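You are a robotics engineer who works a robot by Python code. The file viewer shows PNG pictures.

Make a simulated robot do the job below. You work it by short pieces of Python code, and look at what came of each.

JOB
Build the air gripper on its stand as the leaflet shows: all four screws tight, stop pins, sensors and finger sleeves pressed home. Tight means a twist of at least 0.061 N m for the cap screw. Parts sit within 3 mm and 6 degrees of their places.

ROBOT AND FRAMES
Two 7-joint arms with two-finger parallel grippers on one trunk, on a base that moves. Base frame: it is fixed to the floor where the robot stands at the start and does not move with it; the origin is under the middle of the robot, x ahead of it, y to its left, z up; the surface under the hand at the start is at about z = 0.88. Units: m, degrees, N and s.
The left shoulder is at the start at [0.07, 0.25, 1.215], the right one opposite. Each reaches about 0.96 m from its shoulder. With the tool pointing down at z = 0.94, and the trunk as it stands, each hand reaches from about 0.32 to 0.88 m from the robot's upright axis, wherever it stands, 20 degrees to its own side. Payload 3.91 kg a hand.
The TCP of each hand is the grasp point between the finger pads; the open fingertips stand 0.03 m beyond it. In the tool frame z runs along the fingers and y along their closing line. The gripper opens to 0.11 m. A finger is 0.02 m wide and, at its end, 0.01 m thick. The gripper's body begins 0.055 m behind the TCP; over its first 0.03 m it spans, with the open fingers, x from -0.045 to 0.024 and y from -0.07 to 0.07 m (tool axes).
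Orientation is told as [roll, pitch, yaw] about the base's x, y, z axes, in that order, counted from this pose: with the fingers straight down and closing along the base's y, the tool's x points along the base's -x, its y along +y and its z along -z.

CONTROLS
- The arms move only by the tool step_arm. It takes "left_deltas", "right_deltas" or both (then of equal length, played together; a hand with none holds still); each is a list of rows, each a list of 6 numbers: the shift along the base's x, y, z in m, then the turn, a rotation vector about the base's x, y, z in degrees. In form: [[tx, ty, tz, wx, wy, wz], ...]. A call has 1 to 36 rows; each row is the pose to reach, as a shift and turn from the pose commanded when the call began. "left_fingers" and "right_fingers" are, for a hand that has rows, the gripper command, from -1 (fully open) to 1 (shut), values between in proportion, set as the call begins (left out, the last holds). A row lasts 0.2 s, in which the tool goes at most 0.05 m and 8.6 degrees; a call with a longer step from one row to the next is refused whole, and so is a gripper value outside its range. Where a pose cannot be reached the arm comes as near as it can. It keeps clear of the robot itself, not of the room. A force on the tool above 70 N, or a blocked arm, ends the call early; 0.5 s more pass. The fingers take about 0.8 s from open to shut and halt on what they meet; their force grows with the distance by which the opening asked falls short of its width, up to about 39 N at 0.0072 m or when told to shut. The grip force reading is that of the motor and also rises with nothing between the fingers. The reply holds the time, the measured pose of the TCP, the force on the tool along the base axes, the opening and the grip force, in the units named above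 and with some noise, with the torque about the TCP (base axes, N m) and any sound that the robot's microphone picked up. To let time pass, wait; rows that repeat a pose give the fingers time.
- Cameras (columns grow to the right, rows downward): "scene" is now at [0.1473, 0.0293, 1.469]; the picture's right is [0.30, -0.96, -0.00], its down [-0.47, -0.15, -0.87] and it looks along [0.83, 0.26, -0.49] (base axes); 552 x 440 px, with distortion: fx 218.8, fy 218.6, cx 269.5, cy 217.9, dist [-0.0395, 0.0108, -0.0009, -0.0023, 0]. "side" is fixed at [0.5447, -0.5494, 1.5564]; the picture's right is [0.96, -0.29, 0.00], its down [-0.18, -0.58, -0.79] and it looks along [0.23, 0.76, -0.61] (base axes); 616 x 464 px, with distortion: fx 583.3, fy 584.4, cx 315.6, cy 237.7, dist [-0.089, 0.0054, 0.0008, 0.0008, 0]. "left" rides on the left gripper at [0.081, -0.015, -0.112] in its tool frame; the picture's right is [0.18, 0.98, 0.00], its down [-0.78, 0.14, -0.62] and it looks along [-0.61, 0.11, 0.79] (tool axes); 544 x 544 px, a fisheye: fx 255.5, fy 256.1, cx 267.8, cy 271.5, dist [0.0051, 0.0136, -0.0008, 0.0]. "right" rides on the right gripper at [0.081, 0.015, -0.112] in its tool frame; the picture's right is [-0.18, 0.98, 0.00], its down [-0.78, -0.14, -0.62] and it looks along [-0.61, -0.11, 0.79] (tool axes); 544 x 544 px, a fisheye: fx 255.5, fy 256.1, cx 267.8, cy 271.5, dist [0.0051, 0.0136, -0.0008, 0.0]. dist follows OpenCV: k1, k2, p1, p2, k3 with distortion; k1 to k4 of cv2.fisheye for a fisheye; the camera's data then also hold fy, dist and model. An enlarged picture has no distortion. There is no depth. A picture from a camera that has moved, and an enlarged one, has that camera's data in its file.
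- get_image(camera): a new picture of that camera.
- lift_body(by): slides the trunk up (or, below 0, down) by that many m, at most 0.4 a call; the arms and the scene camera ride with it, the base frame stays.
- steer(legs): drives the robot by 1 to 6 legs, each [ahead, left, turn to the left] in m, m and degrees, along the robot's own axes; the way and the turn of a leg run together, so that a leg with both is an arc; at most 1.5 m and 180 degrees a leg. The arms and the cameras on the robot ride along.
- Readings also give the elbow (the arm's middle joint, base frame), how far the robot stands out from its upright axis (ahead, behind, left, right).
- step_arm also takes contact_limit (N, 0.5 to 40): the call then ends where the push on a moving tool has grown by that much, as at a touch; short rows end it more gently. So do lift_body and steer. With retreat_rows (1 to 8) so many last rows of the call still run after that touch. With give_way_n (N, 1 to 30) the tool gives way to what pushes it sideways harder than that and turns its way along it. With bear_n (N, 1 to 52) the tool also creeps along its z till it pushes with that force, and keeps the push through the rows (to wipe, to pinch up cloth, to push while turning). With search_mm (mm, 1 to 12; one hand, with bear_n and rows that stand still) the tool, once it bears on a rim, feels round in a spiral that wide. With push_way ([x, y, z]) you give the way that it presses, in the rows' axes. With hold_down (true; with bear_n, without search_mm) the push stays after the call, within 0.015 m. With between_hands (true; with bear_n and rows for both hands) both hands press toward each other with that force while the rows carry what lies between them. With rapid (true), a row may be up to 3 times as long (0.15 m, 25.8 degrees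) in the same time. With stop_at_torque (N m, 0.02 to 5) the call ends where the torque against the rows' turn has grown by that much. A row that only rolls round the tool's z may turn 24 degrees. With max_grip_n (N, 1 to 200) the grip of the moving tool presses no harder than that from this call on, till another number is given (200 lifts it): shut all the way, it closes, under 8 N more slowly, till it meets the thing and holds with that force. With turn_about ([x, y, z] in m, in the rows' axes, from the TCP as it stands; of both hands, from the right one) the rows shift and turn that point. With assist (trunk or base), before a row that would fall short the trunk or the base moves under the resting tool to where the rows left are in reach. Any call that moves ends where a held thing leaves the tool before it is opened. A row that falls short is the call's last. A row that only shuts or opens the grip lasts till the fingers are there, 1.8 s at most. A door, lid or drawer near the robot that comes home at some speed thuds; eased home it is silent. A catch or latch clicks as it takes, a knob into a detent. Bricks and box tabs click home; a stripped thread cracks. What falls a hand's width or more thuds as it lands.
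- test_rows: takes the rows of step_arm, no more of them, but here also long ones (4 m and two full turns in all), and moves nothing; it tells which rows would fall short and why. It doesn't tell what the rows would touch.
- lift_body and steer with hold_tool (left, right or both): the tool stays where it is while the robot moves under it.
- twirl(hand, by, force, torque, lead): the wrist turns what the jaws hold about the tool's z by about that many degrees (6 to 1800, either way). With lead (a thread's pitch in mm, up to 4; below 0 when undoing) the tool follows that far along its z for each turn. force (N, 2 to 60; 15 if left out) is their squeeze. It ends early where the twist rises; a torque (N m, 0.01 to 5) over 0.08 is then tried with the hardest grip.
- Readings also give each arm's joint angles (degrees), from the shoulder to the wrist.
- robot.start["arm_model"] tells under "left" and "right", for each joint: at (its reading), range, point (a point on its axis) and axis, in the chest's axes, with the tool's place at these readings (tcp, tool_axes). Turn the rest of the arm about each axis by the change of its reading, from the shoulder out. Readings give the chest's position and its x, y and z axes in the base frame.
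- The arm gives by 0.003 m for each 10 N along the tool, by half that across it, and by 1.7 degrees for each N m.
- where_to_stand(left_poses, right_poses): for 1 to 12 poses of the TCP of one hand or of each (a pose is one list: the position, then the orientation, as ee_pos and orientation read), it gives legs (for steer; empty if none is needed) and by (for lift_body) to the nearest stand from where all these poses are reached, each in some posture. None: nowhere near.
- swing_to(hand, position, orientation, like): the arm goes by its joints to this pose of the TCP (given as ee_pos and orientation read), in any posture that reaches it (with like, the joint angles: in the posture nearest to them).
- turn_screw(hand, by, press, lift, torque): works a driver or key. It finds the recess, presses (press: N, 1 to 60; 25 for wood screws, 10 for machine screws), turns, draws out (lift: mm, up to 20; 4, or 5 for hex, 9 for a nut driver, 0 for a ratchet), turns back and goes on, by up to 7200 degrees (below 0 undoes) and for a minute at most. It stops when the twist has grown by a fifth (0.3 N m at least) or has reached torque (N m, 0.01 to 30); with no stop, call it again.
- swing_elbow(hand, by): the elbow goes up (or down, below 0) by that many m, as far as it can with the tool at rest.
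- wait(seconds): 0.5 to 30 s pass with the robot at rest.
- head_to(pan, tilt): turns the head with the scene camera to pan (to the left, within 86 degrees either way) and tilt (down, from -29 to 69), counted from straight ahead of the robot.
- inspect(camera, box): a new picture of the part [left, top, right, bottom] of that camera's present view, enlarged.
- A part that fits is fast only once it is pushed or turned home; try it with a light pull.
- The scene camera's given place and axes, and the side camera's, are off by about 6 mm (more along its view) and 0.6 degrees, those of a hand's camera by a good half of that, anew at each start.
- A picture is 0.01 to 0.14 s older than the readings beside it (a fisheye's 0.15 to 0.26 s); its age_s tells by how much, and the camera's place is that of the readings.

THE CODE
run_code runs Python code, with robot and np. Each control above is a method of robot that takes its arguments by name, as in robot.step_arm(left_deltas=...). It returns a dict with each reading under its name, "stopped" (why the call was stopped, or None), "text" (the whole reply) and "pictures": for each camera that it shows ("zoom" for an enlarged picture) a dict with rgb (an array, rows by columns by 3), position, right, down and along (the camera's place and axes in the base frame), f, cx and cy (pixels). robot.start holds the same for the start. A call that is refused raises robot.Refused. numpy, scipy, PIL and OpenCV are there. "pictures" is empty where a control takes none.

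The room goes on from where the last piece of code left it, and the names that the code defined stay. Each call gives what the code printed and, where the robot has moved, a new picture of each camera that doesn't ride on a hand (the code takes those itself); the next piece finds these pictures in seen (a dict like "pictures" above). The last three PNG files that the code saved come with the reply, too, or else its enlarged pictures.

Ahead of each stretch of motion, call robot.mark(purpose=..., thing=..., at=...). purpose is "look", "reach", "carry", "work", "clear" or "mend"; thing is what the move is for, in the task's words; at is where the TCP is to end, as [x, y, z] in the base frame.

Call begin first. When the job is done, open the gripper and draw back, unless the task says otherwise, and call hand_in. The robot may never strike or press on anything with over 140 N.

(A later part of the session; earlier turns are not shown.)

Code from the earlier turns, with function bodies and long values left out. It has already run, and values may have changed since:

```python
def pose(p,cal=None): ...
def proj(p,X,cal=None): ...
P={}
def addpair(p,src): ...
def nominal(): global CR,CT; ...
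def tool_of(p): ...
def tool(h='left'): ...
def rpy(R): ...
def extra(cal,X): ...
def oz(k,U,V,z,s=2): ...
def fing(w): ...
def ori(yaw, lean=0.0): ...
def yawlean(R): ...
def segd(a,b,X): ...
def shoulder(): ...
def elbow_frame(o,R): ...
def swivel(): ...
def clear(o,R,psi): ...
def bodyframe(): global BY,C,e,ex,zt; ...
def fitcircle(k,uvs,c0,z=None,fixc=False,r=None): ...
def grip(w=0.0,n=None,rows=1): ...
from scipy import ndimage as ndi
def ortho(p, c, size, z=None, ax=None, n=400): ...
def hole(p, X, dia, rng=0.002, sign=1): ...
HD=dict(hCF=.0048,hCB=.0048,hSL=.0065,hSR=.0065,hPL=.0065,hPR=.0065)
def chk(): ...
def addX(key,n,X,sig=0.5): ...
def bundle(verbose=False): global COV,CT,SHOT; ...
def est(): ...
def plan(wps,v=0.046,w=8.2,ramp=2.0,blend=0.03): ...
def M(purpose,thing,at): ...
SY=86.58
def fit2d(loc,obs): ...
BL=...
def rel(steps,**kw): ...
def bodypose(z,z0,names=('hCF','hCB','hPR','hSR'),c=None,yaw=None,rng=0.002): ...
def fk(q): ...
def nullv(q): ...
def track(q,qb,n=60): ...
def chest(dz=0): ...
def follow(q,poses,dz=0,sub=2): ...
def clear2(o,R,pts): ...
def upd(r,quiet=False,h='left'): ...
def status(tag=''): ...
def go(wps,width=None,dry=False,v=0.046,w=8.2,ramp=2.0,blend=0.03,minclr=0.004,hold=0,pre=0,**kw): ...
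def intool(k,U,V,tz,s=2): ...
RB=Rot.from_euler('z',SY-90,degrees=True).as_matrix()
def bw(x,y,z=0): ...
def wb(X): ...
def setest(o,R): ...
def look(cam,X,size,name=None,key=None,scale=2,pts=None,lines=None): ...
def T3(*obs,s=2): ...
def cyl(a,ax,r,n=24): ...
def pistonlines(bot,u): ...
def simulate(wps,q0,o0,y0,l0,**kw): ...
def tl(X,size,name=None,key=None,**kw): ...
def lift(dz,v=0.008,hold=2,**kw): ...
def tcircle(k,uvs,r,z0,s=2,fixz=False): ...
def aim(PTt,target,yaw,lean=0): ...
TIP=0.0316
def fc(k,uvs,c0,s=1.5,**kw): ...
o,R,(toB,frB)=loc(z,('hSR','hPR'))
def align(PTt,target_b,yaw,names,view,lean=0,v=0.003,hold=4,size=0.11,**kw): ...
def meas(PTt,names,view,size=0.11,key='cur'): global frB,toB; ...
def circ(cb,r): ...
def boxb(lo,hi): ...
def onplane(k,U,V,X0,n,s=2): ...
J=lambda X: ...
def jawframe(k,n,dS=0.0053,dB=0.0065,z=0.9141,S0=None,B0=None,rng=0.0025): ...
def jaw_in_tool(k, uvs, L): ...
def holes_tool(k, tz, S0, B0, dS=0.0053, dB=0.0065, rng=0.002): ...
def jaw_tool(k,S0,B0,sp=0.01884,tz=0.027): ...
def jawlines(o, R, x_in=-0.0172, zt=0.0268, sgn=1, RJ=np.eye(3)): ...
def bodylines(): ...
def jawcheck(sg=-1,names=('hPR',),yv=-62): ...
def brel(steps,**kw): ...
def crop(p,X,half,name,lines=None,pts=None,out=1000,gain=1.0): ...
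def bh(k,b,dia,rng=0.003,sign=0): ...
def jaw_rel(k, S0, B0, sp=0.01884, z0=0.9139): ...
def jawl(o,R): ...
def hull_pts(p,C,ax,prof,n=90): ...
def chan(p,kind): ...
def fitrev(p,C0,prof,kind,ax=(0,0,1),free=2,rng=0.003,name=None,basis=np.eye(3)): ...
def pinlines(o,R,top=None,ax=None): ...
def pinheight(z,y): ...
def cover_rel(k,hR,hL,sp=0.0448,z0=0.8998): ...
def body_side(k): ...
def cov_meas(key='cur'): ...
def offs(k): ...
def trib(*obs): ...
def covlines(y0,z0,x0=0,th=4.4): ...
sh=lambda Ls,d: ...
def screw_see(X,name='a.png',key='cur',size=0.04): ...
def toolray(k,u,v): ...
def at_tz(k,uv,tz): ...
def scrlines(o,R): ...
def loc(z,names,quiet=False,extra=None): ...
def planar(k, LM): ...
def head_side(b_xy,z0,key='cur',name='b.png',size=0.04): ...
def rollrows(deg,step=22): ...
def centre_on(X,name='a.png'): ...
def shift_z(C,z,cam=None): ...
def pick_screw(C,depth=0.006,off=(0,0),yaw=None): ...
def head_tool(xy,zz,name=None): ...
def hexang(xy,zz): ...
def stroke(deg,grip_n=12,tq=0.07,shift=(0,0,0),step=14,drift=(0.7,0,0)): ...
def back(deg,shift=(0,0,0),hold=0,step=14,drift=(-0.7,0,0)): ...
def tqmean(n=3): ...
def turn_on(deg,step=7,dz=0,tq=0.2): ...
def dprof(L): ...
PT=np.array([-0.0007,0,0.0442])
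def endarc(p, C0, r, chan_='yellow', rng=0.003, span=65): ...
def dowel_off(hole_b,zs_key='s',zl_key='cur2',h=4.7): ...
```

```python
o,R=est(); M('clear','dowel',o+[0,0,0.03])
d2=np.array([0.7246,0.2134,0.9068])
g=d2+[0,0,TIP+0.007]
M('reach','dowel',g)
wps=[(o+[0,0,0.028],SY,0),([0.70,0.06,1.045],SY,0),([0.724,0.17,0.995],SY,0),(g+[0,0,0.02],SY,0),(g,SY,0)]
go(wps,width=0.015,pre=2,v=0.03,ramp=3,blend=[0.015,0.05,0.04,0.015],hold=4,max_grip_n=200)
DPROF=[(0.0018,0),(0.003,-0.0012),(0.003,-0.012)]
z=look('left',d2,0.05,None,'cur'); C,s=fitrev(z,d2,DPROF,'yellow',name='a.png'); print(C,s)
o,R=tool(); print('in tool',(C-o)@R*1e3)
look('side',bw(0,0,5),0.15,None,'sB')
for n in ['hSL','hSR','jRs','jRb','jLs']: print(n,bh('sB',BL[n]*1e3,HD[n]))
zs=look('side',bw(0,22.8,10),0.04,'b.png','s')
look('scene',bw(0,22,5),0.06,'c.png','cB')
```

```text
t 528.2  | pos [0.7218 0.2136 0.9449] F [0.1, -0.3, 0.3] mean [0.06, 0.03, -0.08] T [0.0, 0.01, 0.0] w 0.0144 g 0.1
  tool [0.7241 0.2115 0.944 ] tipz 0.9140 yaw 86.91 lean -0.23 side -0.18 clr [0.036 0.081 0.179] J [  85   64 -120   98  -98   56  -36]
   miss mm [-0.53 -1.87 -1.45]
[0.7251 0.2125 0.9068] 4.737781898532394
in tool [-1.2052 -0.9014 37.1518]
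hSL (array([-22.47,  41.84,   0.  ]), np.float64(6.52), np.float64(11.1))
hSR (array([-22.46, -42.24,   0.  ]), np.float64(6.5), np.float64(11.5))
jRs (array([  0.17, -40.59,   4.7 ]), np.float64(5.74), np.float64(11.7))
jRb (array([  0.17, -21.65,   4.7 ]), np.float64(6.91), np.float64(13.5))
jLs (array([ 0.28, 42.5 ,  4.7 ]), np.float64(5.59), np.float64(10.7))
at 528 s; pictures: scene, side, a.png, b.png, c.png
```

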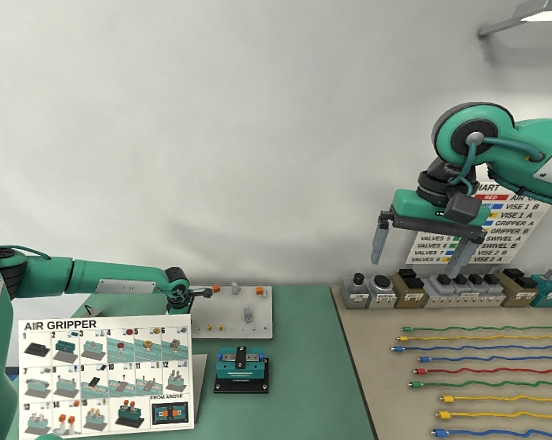

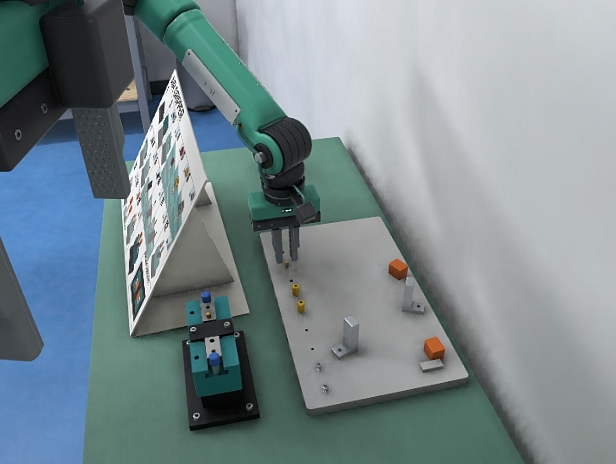

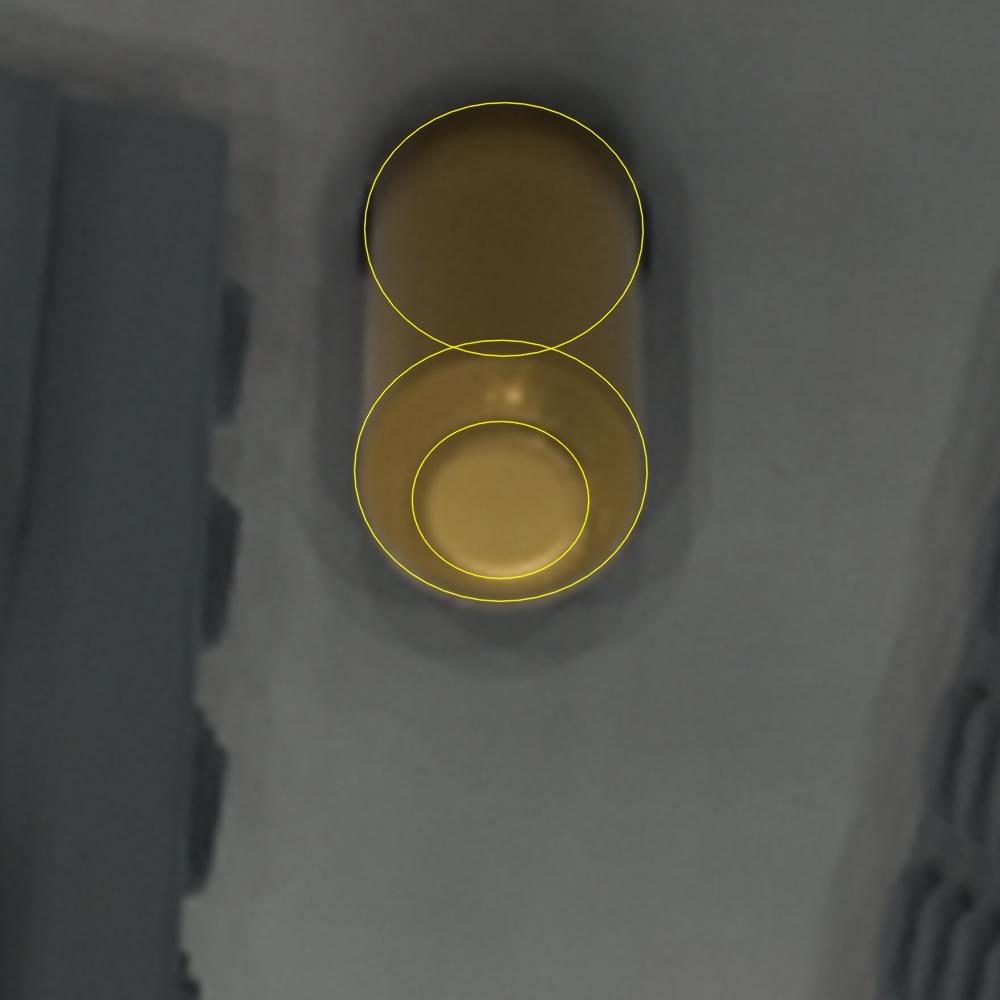

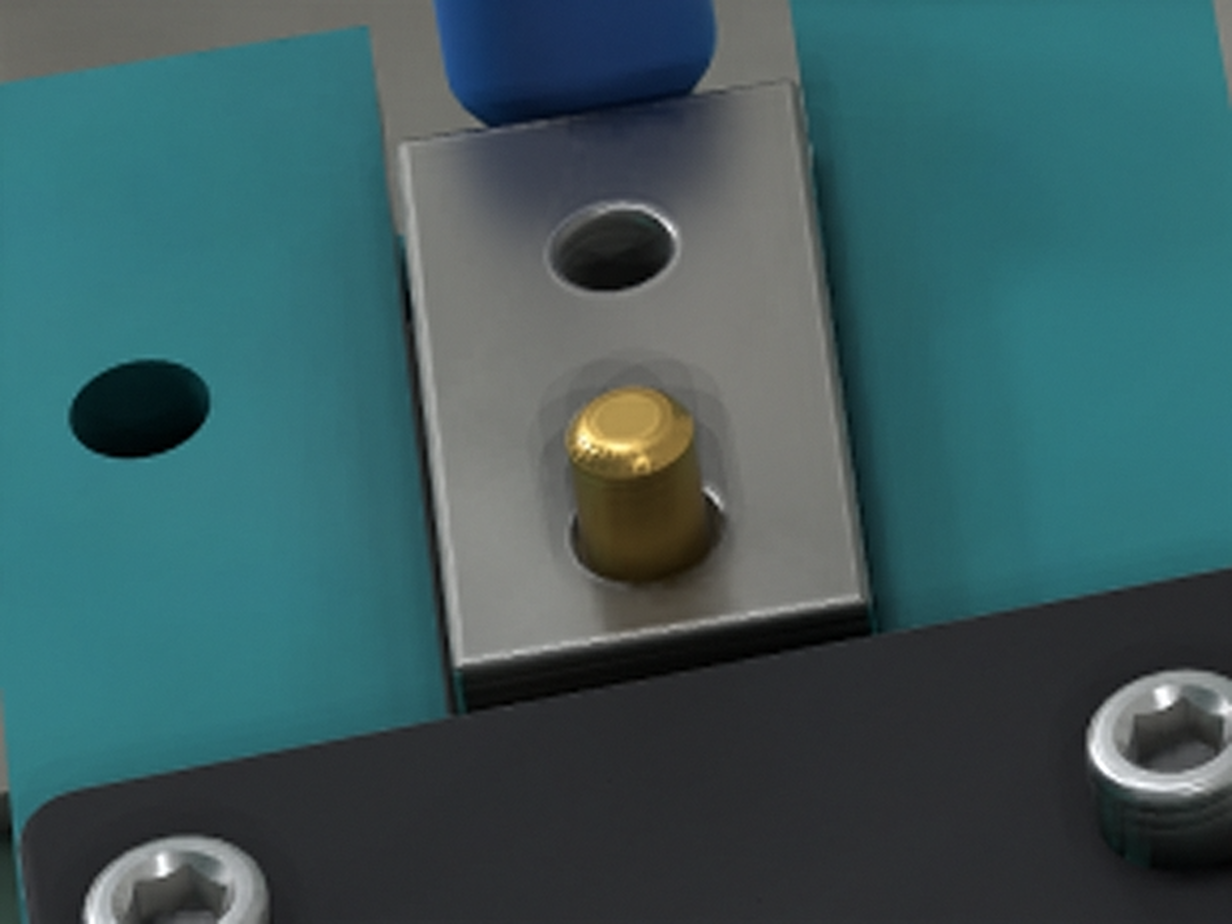

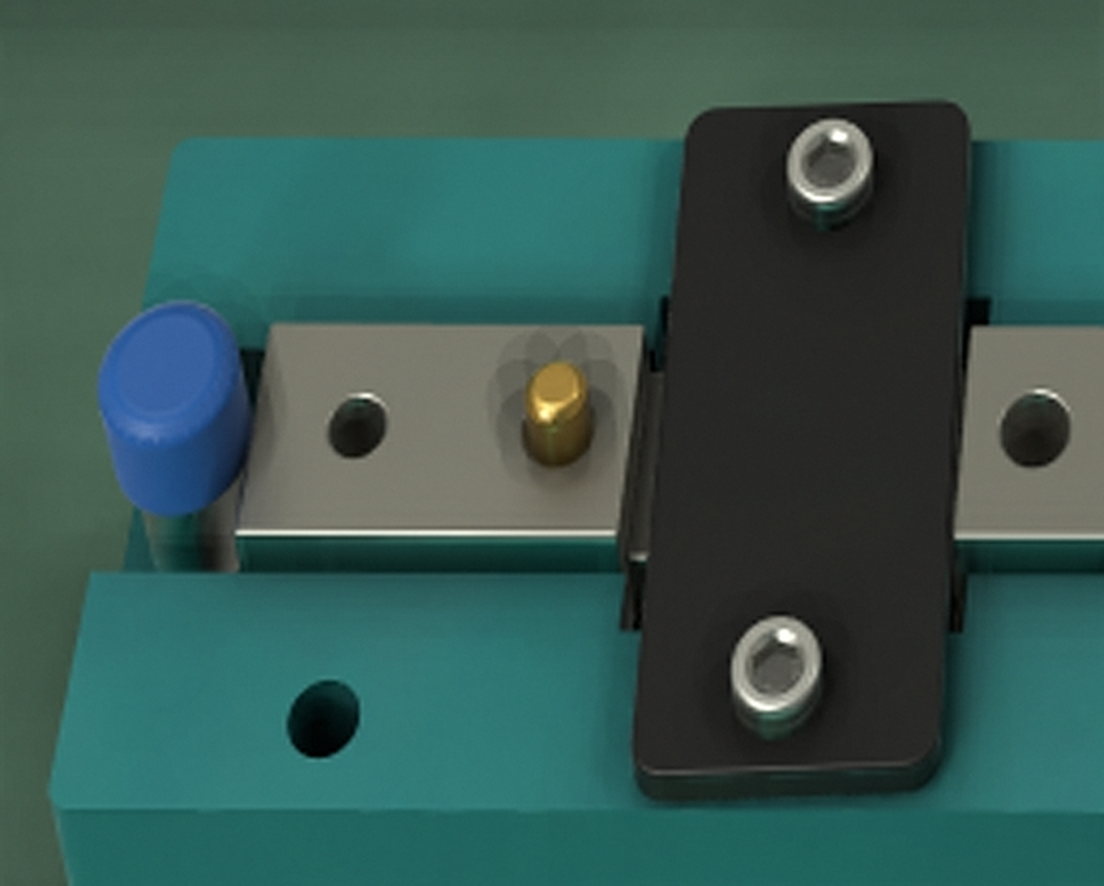

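```python
BL['jLs']=np.array([0.0002,0.0426,0.0047]); BL['jLb']=np.array([0.0002,0.0236,0.0047])
g=C+[0,0,TIP-0.007]; M('reach','dowel',g)
go([(g,SY,0)],v=0.006,hold=4)
z=look('left',C,0.05,None,'cur'); C,s=fitrev(z,C,DPROF,'yellow',name='c.png'); print(C,s)
o,R=tool(); t=(C-o)@R*1e3; print('in tool',t)
if abs(t[1])<1.2 and abs(t[0])<2.5:
    grip(0,20)
    M('carry','dowel',aim([0,0,0.044],bw(0,-21.5,-6),SY))
    lift(0.022,v=0.006,hold=1)
    z=tl([0,0,0.035],0.04,'a.png','cur')
    o,R=tool(); zs=look('side',o+R[:,2]*0.035,0.05,'b.png','s')
    Cl,sl=fitrev(P['cur'],o+R@[0,0.0002,0.025],dprof(0.019),'yellow'); print(((Cl-o)@R*1e3).round(2),sl)
```

```text
t 530.1  | pos [0.7243 0.2132 0.9315] F [0.3, 0.0, -0.2] mean [-0.04, -0.2, 0.27] T [0.0, 0.03, 0.02] w 0.0144 g 0.0
  tool [0.7238 0.2127 0.9316] tipz 0.9016 yaw 86.44 lean 0.17 side -0.07 clr [0.03  0.081 0.179] J [  83   63 -120   96  -99   55  -36]
   miss mm [-1.38  0.18  0.25]
[0.7239 0.2136 0.9068] 4.741319731088529
in tool [-0.7877 -0.0537 24.8504]
t 531.5  | pos [0.7244 0.2132 0.9313] F [0.5, -0.3, -0.4] mean [0.2, -0.4, 0.18] T [-0.06, -0.03, -0.02] w 0.0044 g 20.8
  tool [0.7257 0.2113 0.9331] tipz 0.9031 yaw 86.41 lean -0.03 side 0.02 clr [0.033 0.083 0.177] J [  83   63 -120   96  -98   55  -37]
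t 533.2  | pos [0.7243 0.2124 0.9542] F [-0.4, 0.6, 0.1] mean None T [0.02, 0.0, 0.02] w 0.0044 g 20.8
  tool [0.7247 0.2116 0.9547] tipz 0.9247 yaw 86.44 lean 0.03 side 0.21 clr [0.043 0.083 0.178] J [  86   64 -120   98  -98   57  -37]
   miss mm [-1.    0.22 -0.38]
[-1.6  -0.14 25.  ] 2.749396506130006
at 533 s; pictures: scene, side, c.png, a.png, b.png
```

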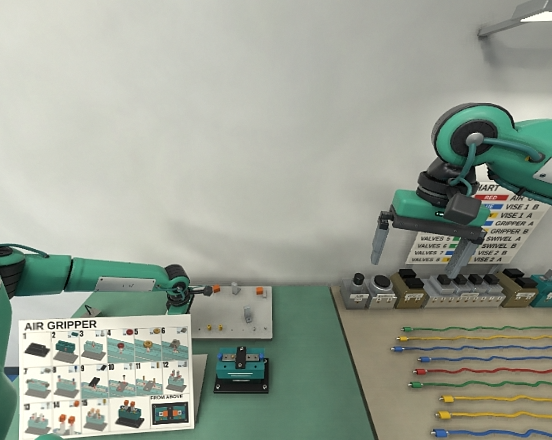

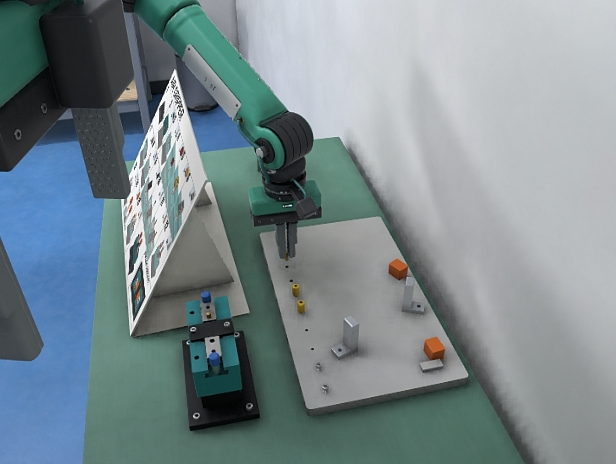

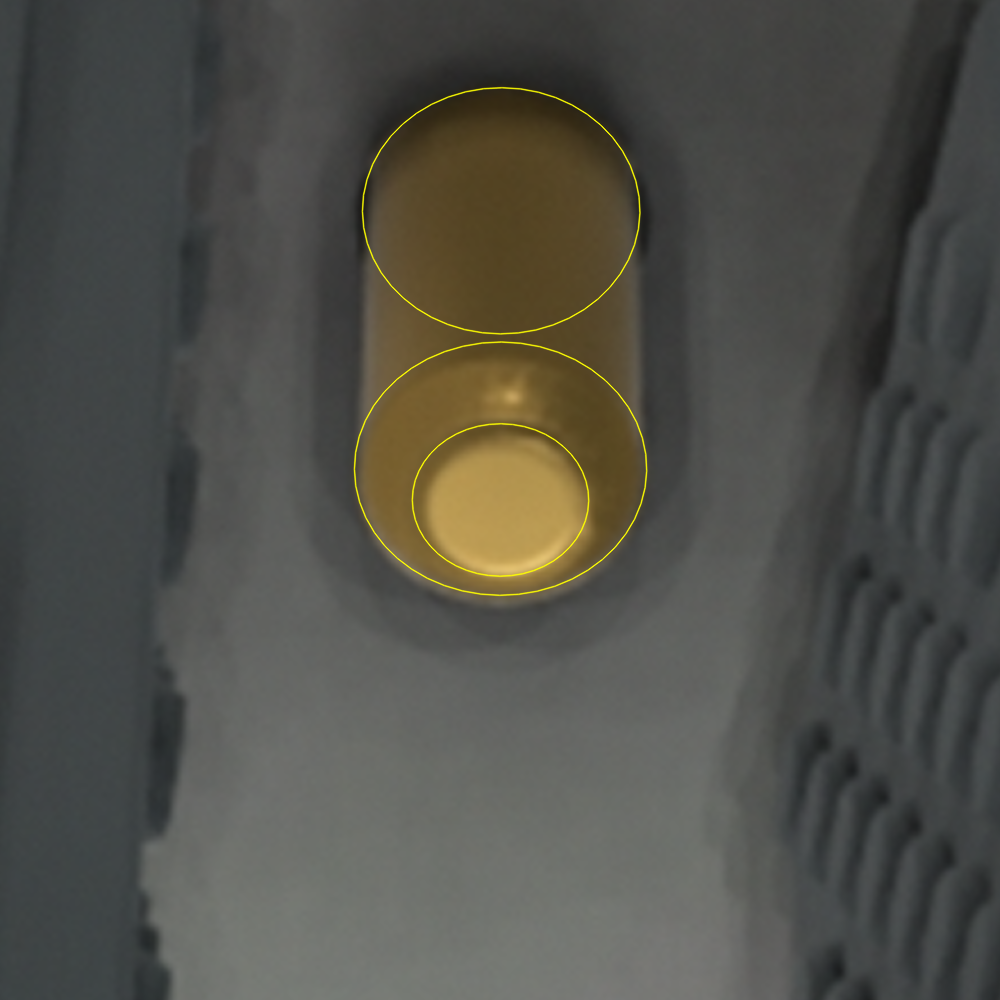

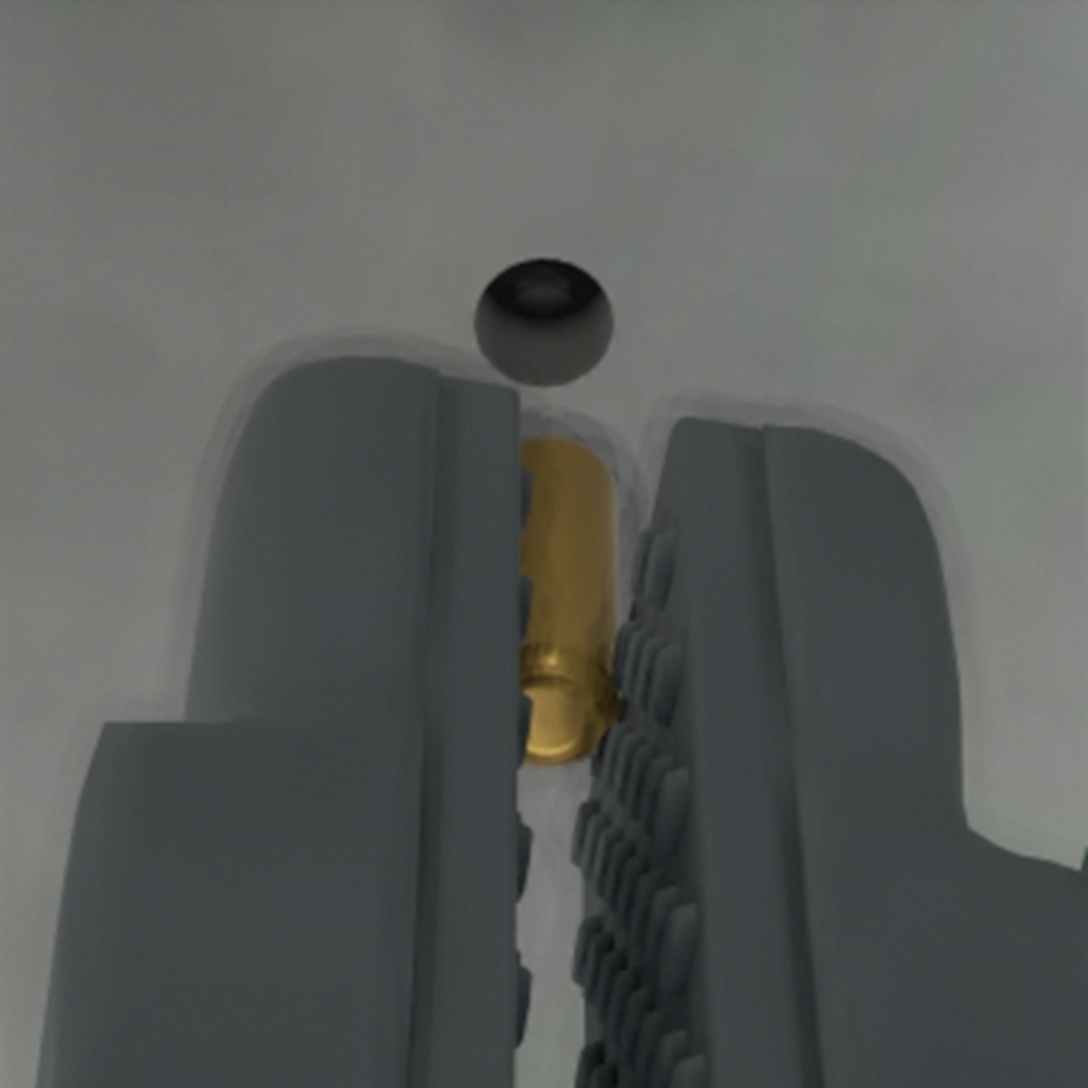

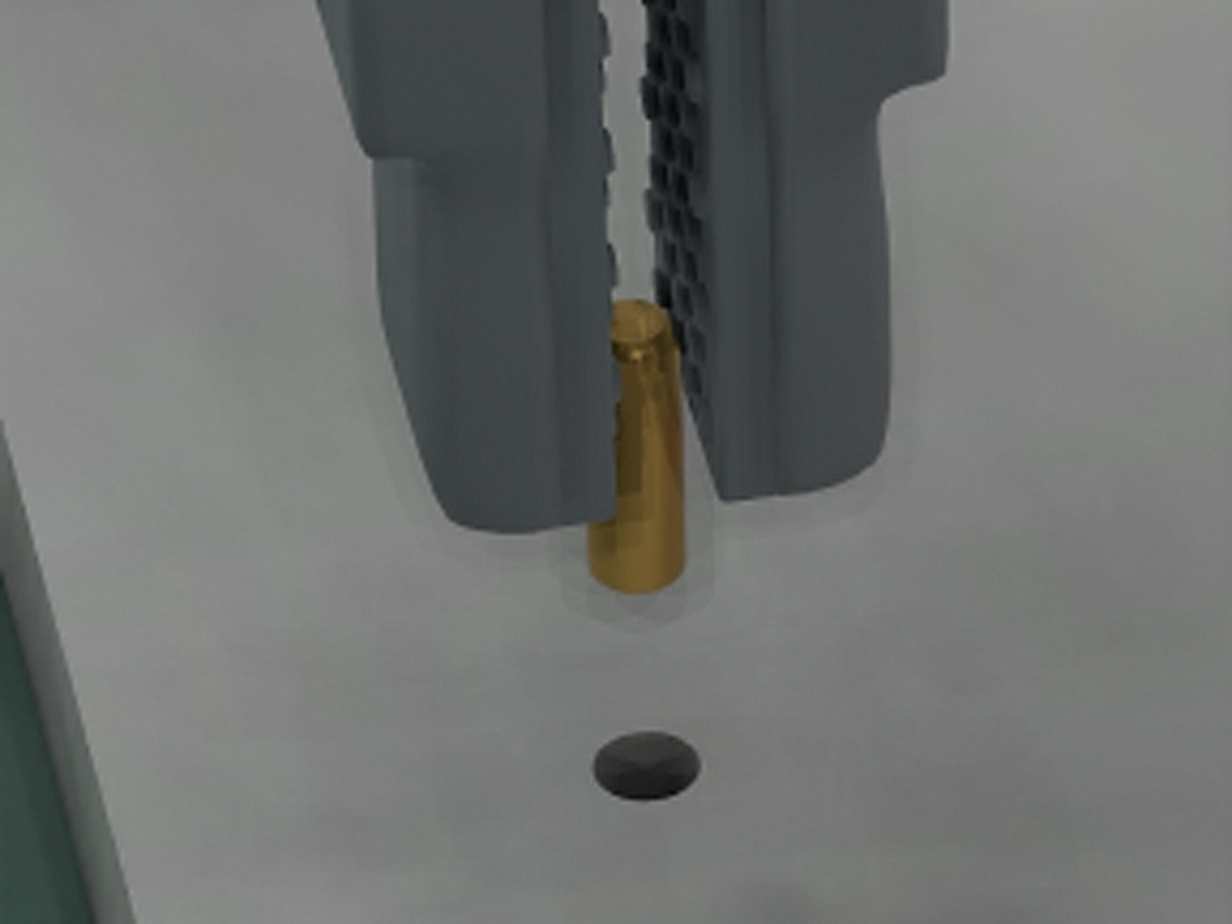

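```python
PT=np.array([-0.0014,0,0.0442])
tg=aim(PT,bw(0.2,-21.7,7.7),SY)
o,R=tool()
wps=[(o+[0,-0.005,0.035],SY,0),([0.70,0.05,1.058],SY,0),(tg+[0.012,0,0.028],SY,0),(tg,SY,0)]
go(wps,v=0.026,ramp=3,blend=[0.03,0.06,0.02],hold=4)
meas(PT,['hSR','jRs','sF','sB','hSL','jLs'],(0,-10,5),0.13)
z=tl([0,0,0.042],0.04,'a.png','cur2')
zs=look('side',bw(0,-21.6,10),0.04,'b.png','s')
dowel_off((0.2,-21.6,4.7),h=4.2)
```

```text
t 538.3  | pos [ 0.5667 -0.0055  1.0327] F [0.6, 0.2, 0.1] mean [0.01, -0.14, -0.31] T [0.04, -0.02, -0.04] w 0.0044 g 20.2
  tool [ 0.5671 -0.007   1.0324] tipz 1.0024 yaw 86.47 lean 0.15 side -0.20 clr [0.079 0.095 0.323] J [  91   43 -116  122 -104   68    8]
   miss mm [-1.03  0.97  1.09]
  skip sF 5.41 1.5
  skip hSL 6.03 2.7
  skip jLs 5.33 1.4
loc: n 3 seen off [-0.9  -1.47  0.69  0.03] res 0.03 | tips in body [  0.02 -20.59  20.7 ] yaw 86.44 lean 0.15
   PART at [  0.07 -19.16   8.1 ]
s [  0.22 -21.9    4.7 ] 8.7 [(3.2, array([-0.18,  2.99]), np.float64(2.1)), (4.2, array([-0.3 ,  2.54]), np.float64(4.2)), (5.2, array([-0.39,  1.48]), np.float64(4.2))]
cur2 [ -0.61 -22.97   5.39] 7.4 [(3.2, array([-0.03,  3.  ]), np.float64(1.8)), (4.2, array([-0.32,  2.84]), np.float64(2.5)), (5.2, array([-0.29,  2.39]), np.float64(2.5))]
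at 538 s; pictures: scene, side, a.png, b.png
```

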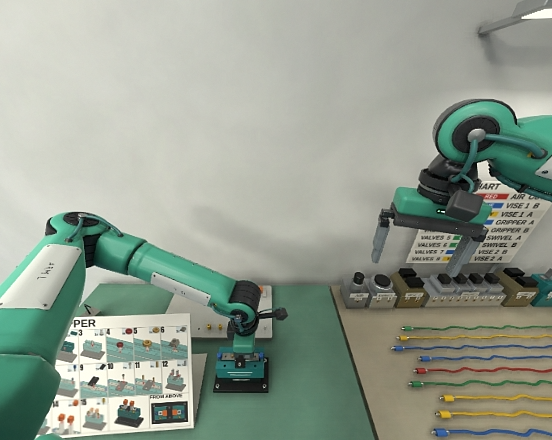

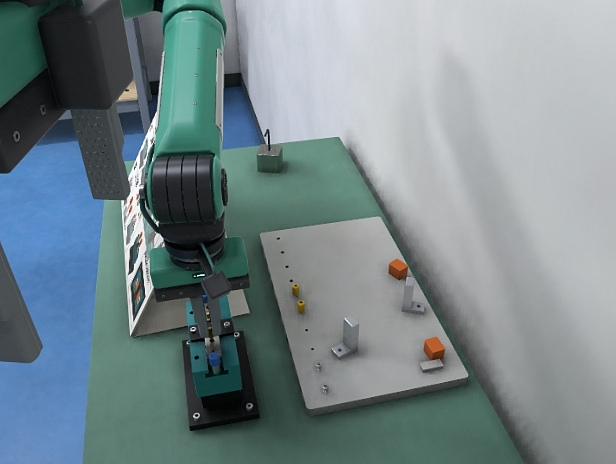

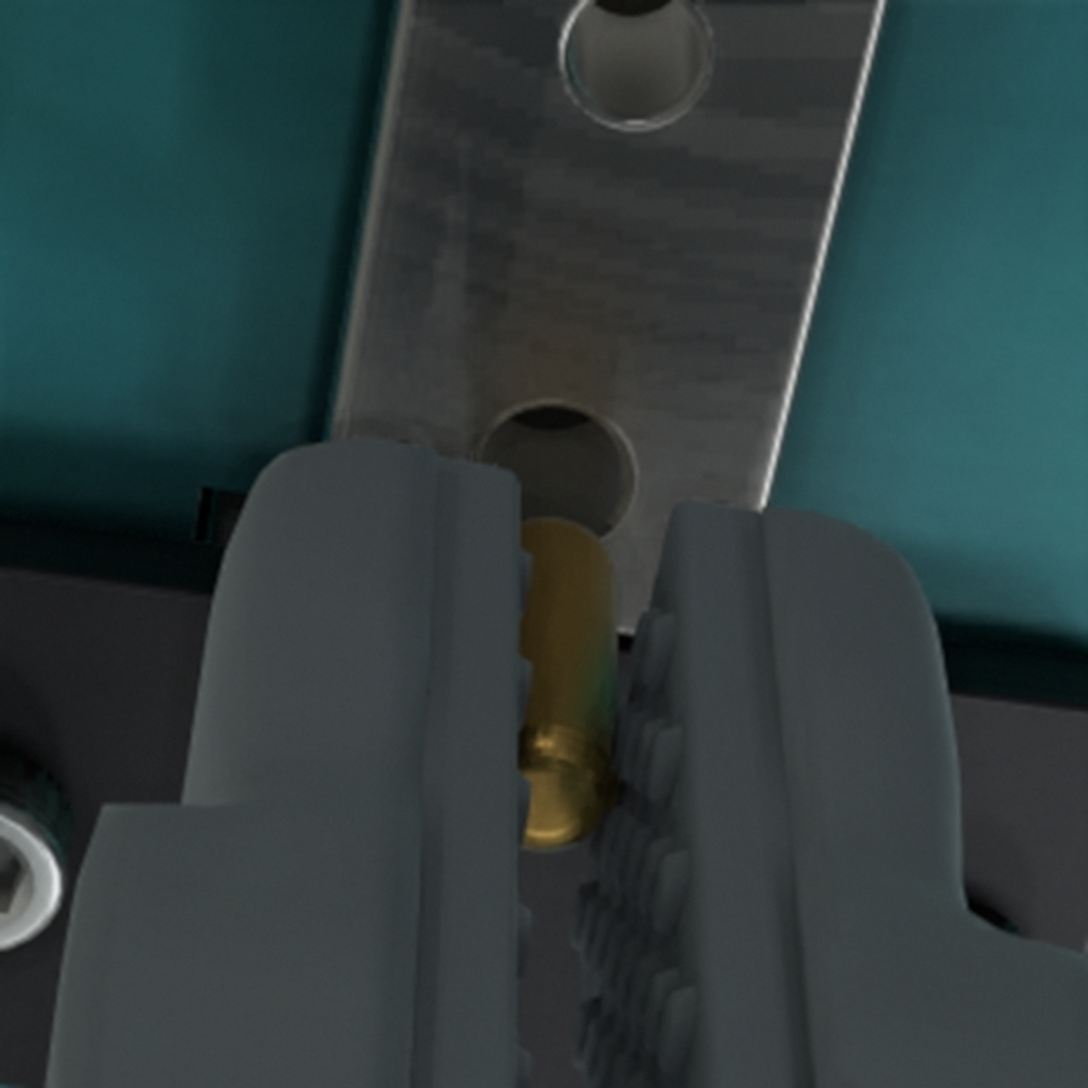

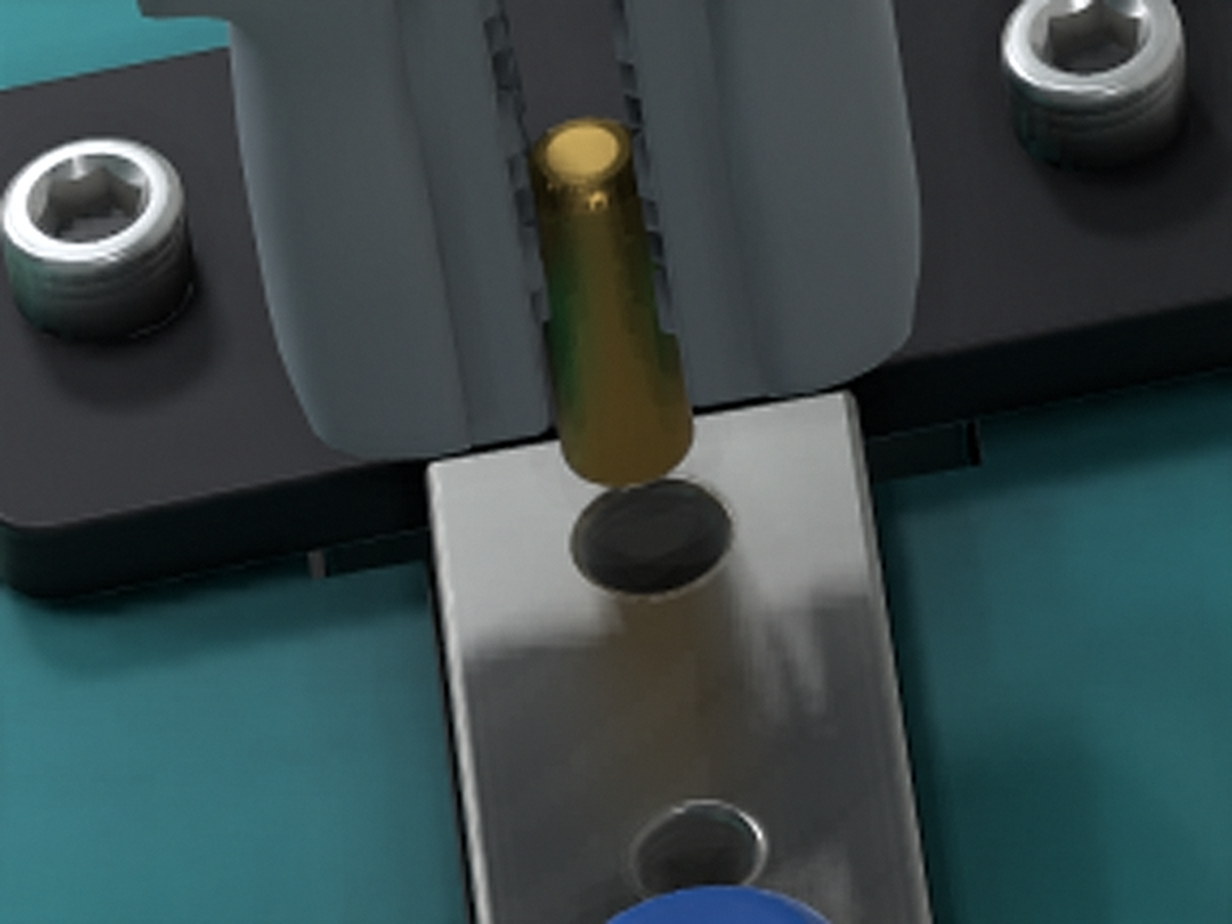

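```python
brel([[0.1,-1.4,-0.5],[0.2,-2.8,-1.3],[0.2,-2.9,-2.1]]+[[0.2,-2.9,-2.1]]*3)
meas(PT,['hSR','jRs','sB','sF'],(0,-10,5),0.13)
z=tl([0,0,0.042],0.04,'a.png','cur2')
zs=look('side',bw(0,-21.6,10),0.04,'b.png','s')
dowel_off((0.2,-21.6,4.7),h=2.2)
```

```text
t 539.6  | pos [ 0.5691 -0.0096  1.0289] F [-0.6, -0.8, 0.1] mean [0.06, -0.03, 0.35] T [-0.02, -0.01, 0.0] w 0.0044 g 20.9
  tool [ 0.5688 -0.0103  1.0295] tipz 0.9995 yaw 86.48 lean 0.12 side -0.22 clr [0.079 0.098 0.321] J [  92   42 -117  122 -104   68    9]
  skip sF 5.53 1.4
loc: n 3 seen off [-0.48 -1.21 -1.66 -0.1 ] res 0.19 | tips in body [  1.61 -24.16  20.19] yaw 86.58 lean 0.12
   PART at [  1.66 -22.73   7.6 ]
s [  0.06 -21.76   4.7 ] 7.7 [(1.2000000000000002, array([ 1.07, -0.24]), np.float64(3.6)), (2.2, array([ 1.12, -1.14]), np.float64(3.6)), (3.2, array([ 1.02, -2.04]), np.float64(3.6))]
cur2 [ -0.12 -22.38   3.04] 6.1 [(1.2000000000000002, array([0.89, 0.2 ]), np.float64(2.6)), (2.2, array([ 0.92, -0.25]), np.float64(2.6)), (3.2, array([ 1.1 , -0.84]), np.float64(2.6))]
at 540 s; pictures: scene, side, a.png, b.png
```

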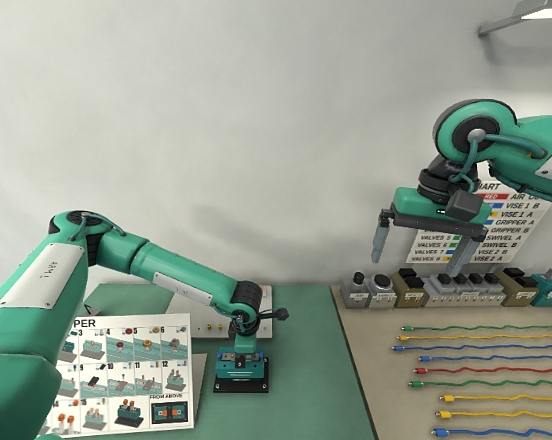

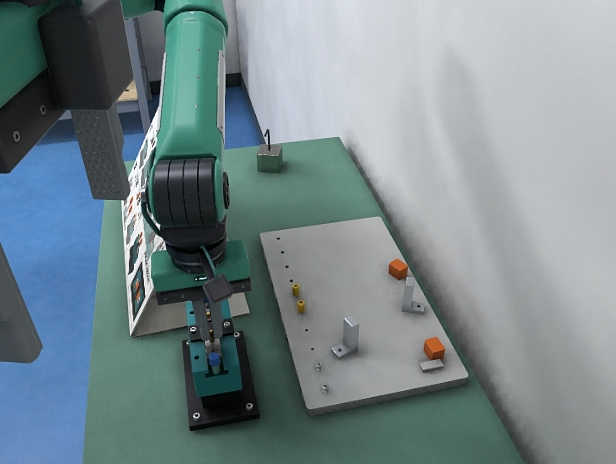

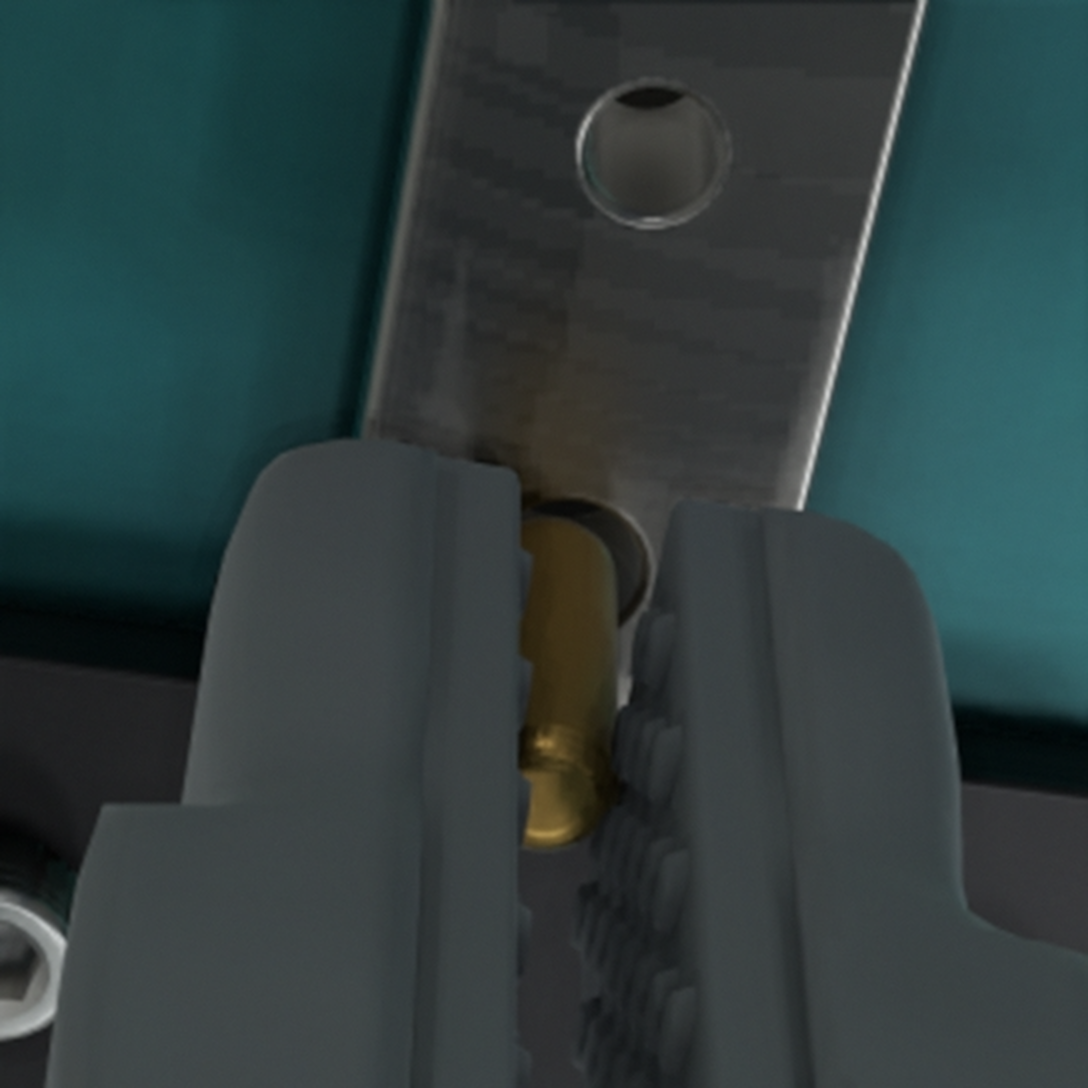

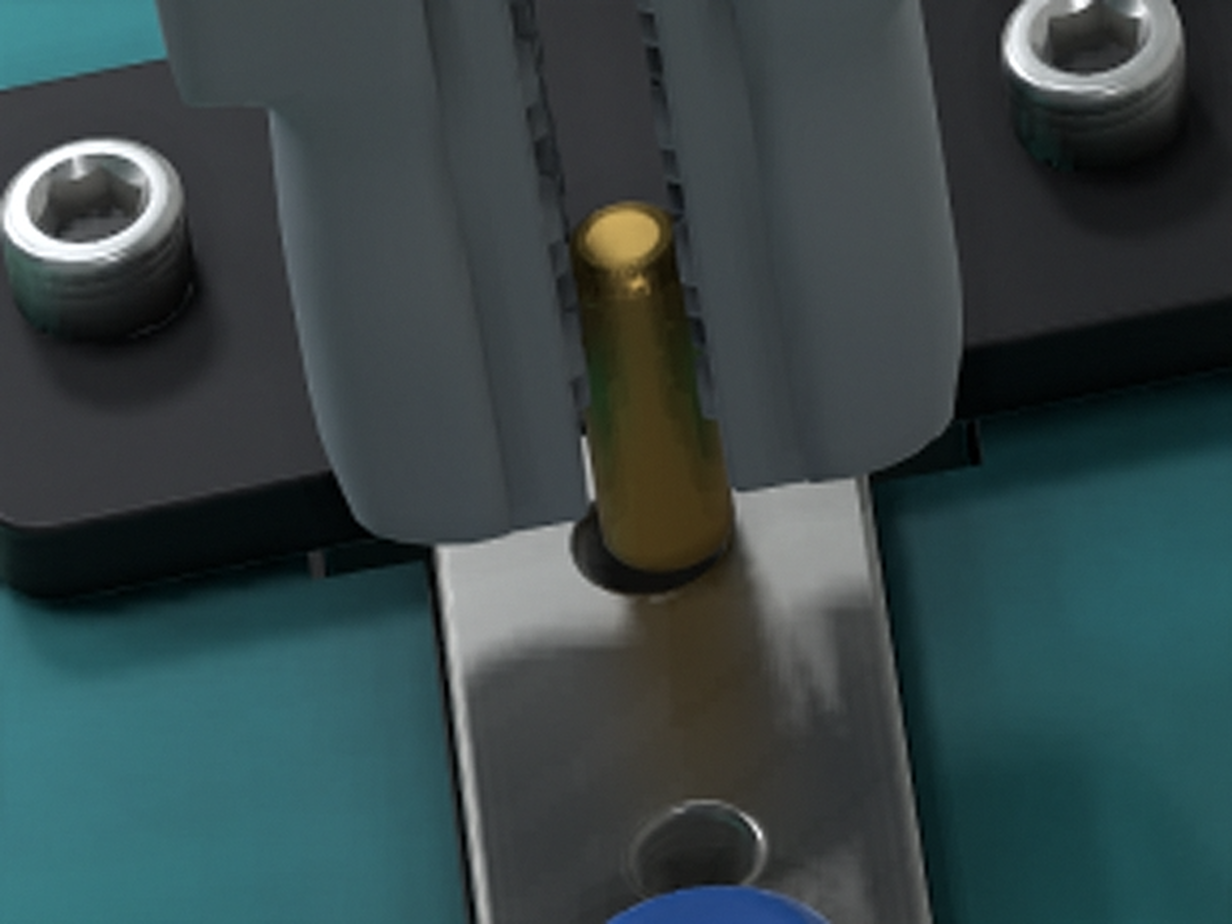

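```python
r=brel([[-0.9,0.2,0],[-0.9,0.2,-0.3]]+[[-0.9,0.2,-d] for d in [0.9,1.6,2.4,3.4,4.6,6,7.4,8.6,9.6,10.4,11.2,12]],contact_limit=3.5)
meas(PT,['hSR','jRs','sB','sF'],(0,-10,5),0.13)
z=tl([0,0,0.035],0.04,'a.png','cur2')
zs=look('side',bw(0,-21.6,10),0.04,'b.png','s')
```

```text
t 542.6  | pos [ 0.5672 -0.0085  1.0195] F [0.0, 0.7, 2.6] mean None T [0.0, 0.03, -0.01] w 0.0044 g 20.2
  tool [ 0.5677 -0.0098  1.0174] tipz 0.9874 yaw 86.52 lean 0.23 side -0.24 clr [0.069 0.097 0.322] J [  90   42 -118  121 -105   67    9]
  skip sF 5.49 1.4
loc: n 3 seen off [-0.5  -1.45 -0.42  0.16] res 0.16 | tips in body [  0.4  -23.41   6.81] yaw 86.36 lean 0.23
   PART at [  0.46 -21.95  -5.78]
at 543 s; pictures: scene, side, a.png, b.png
```

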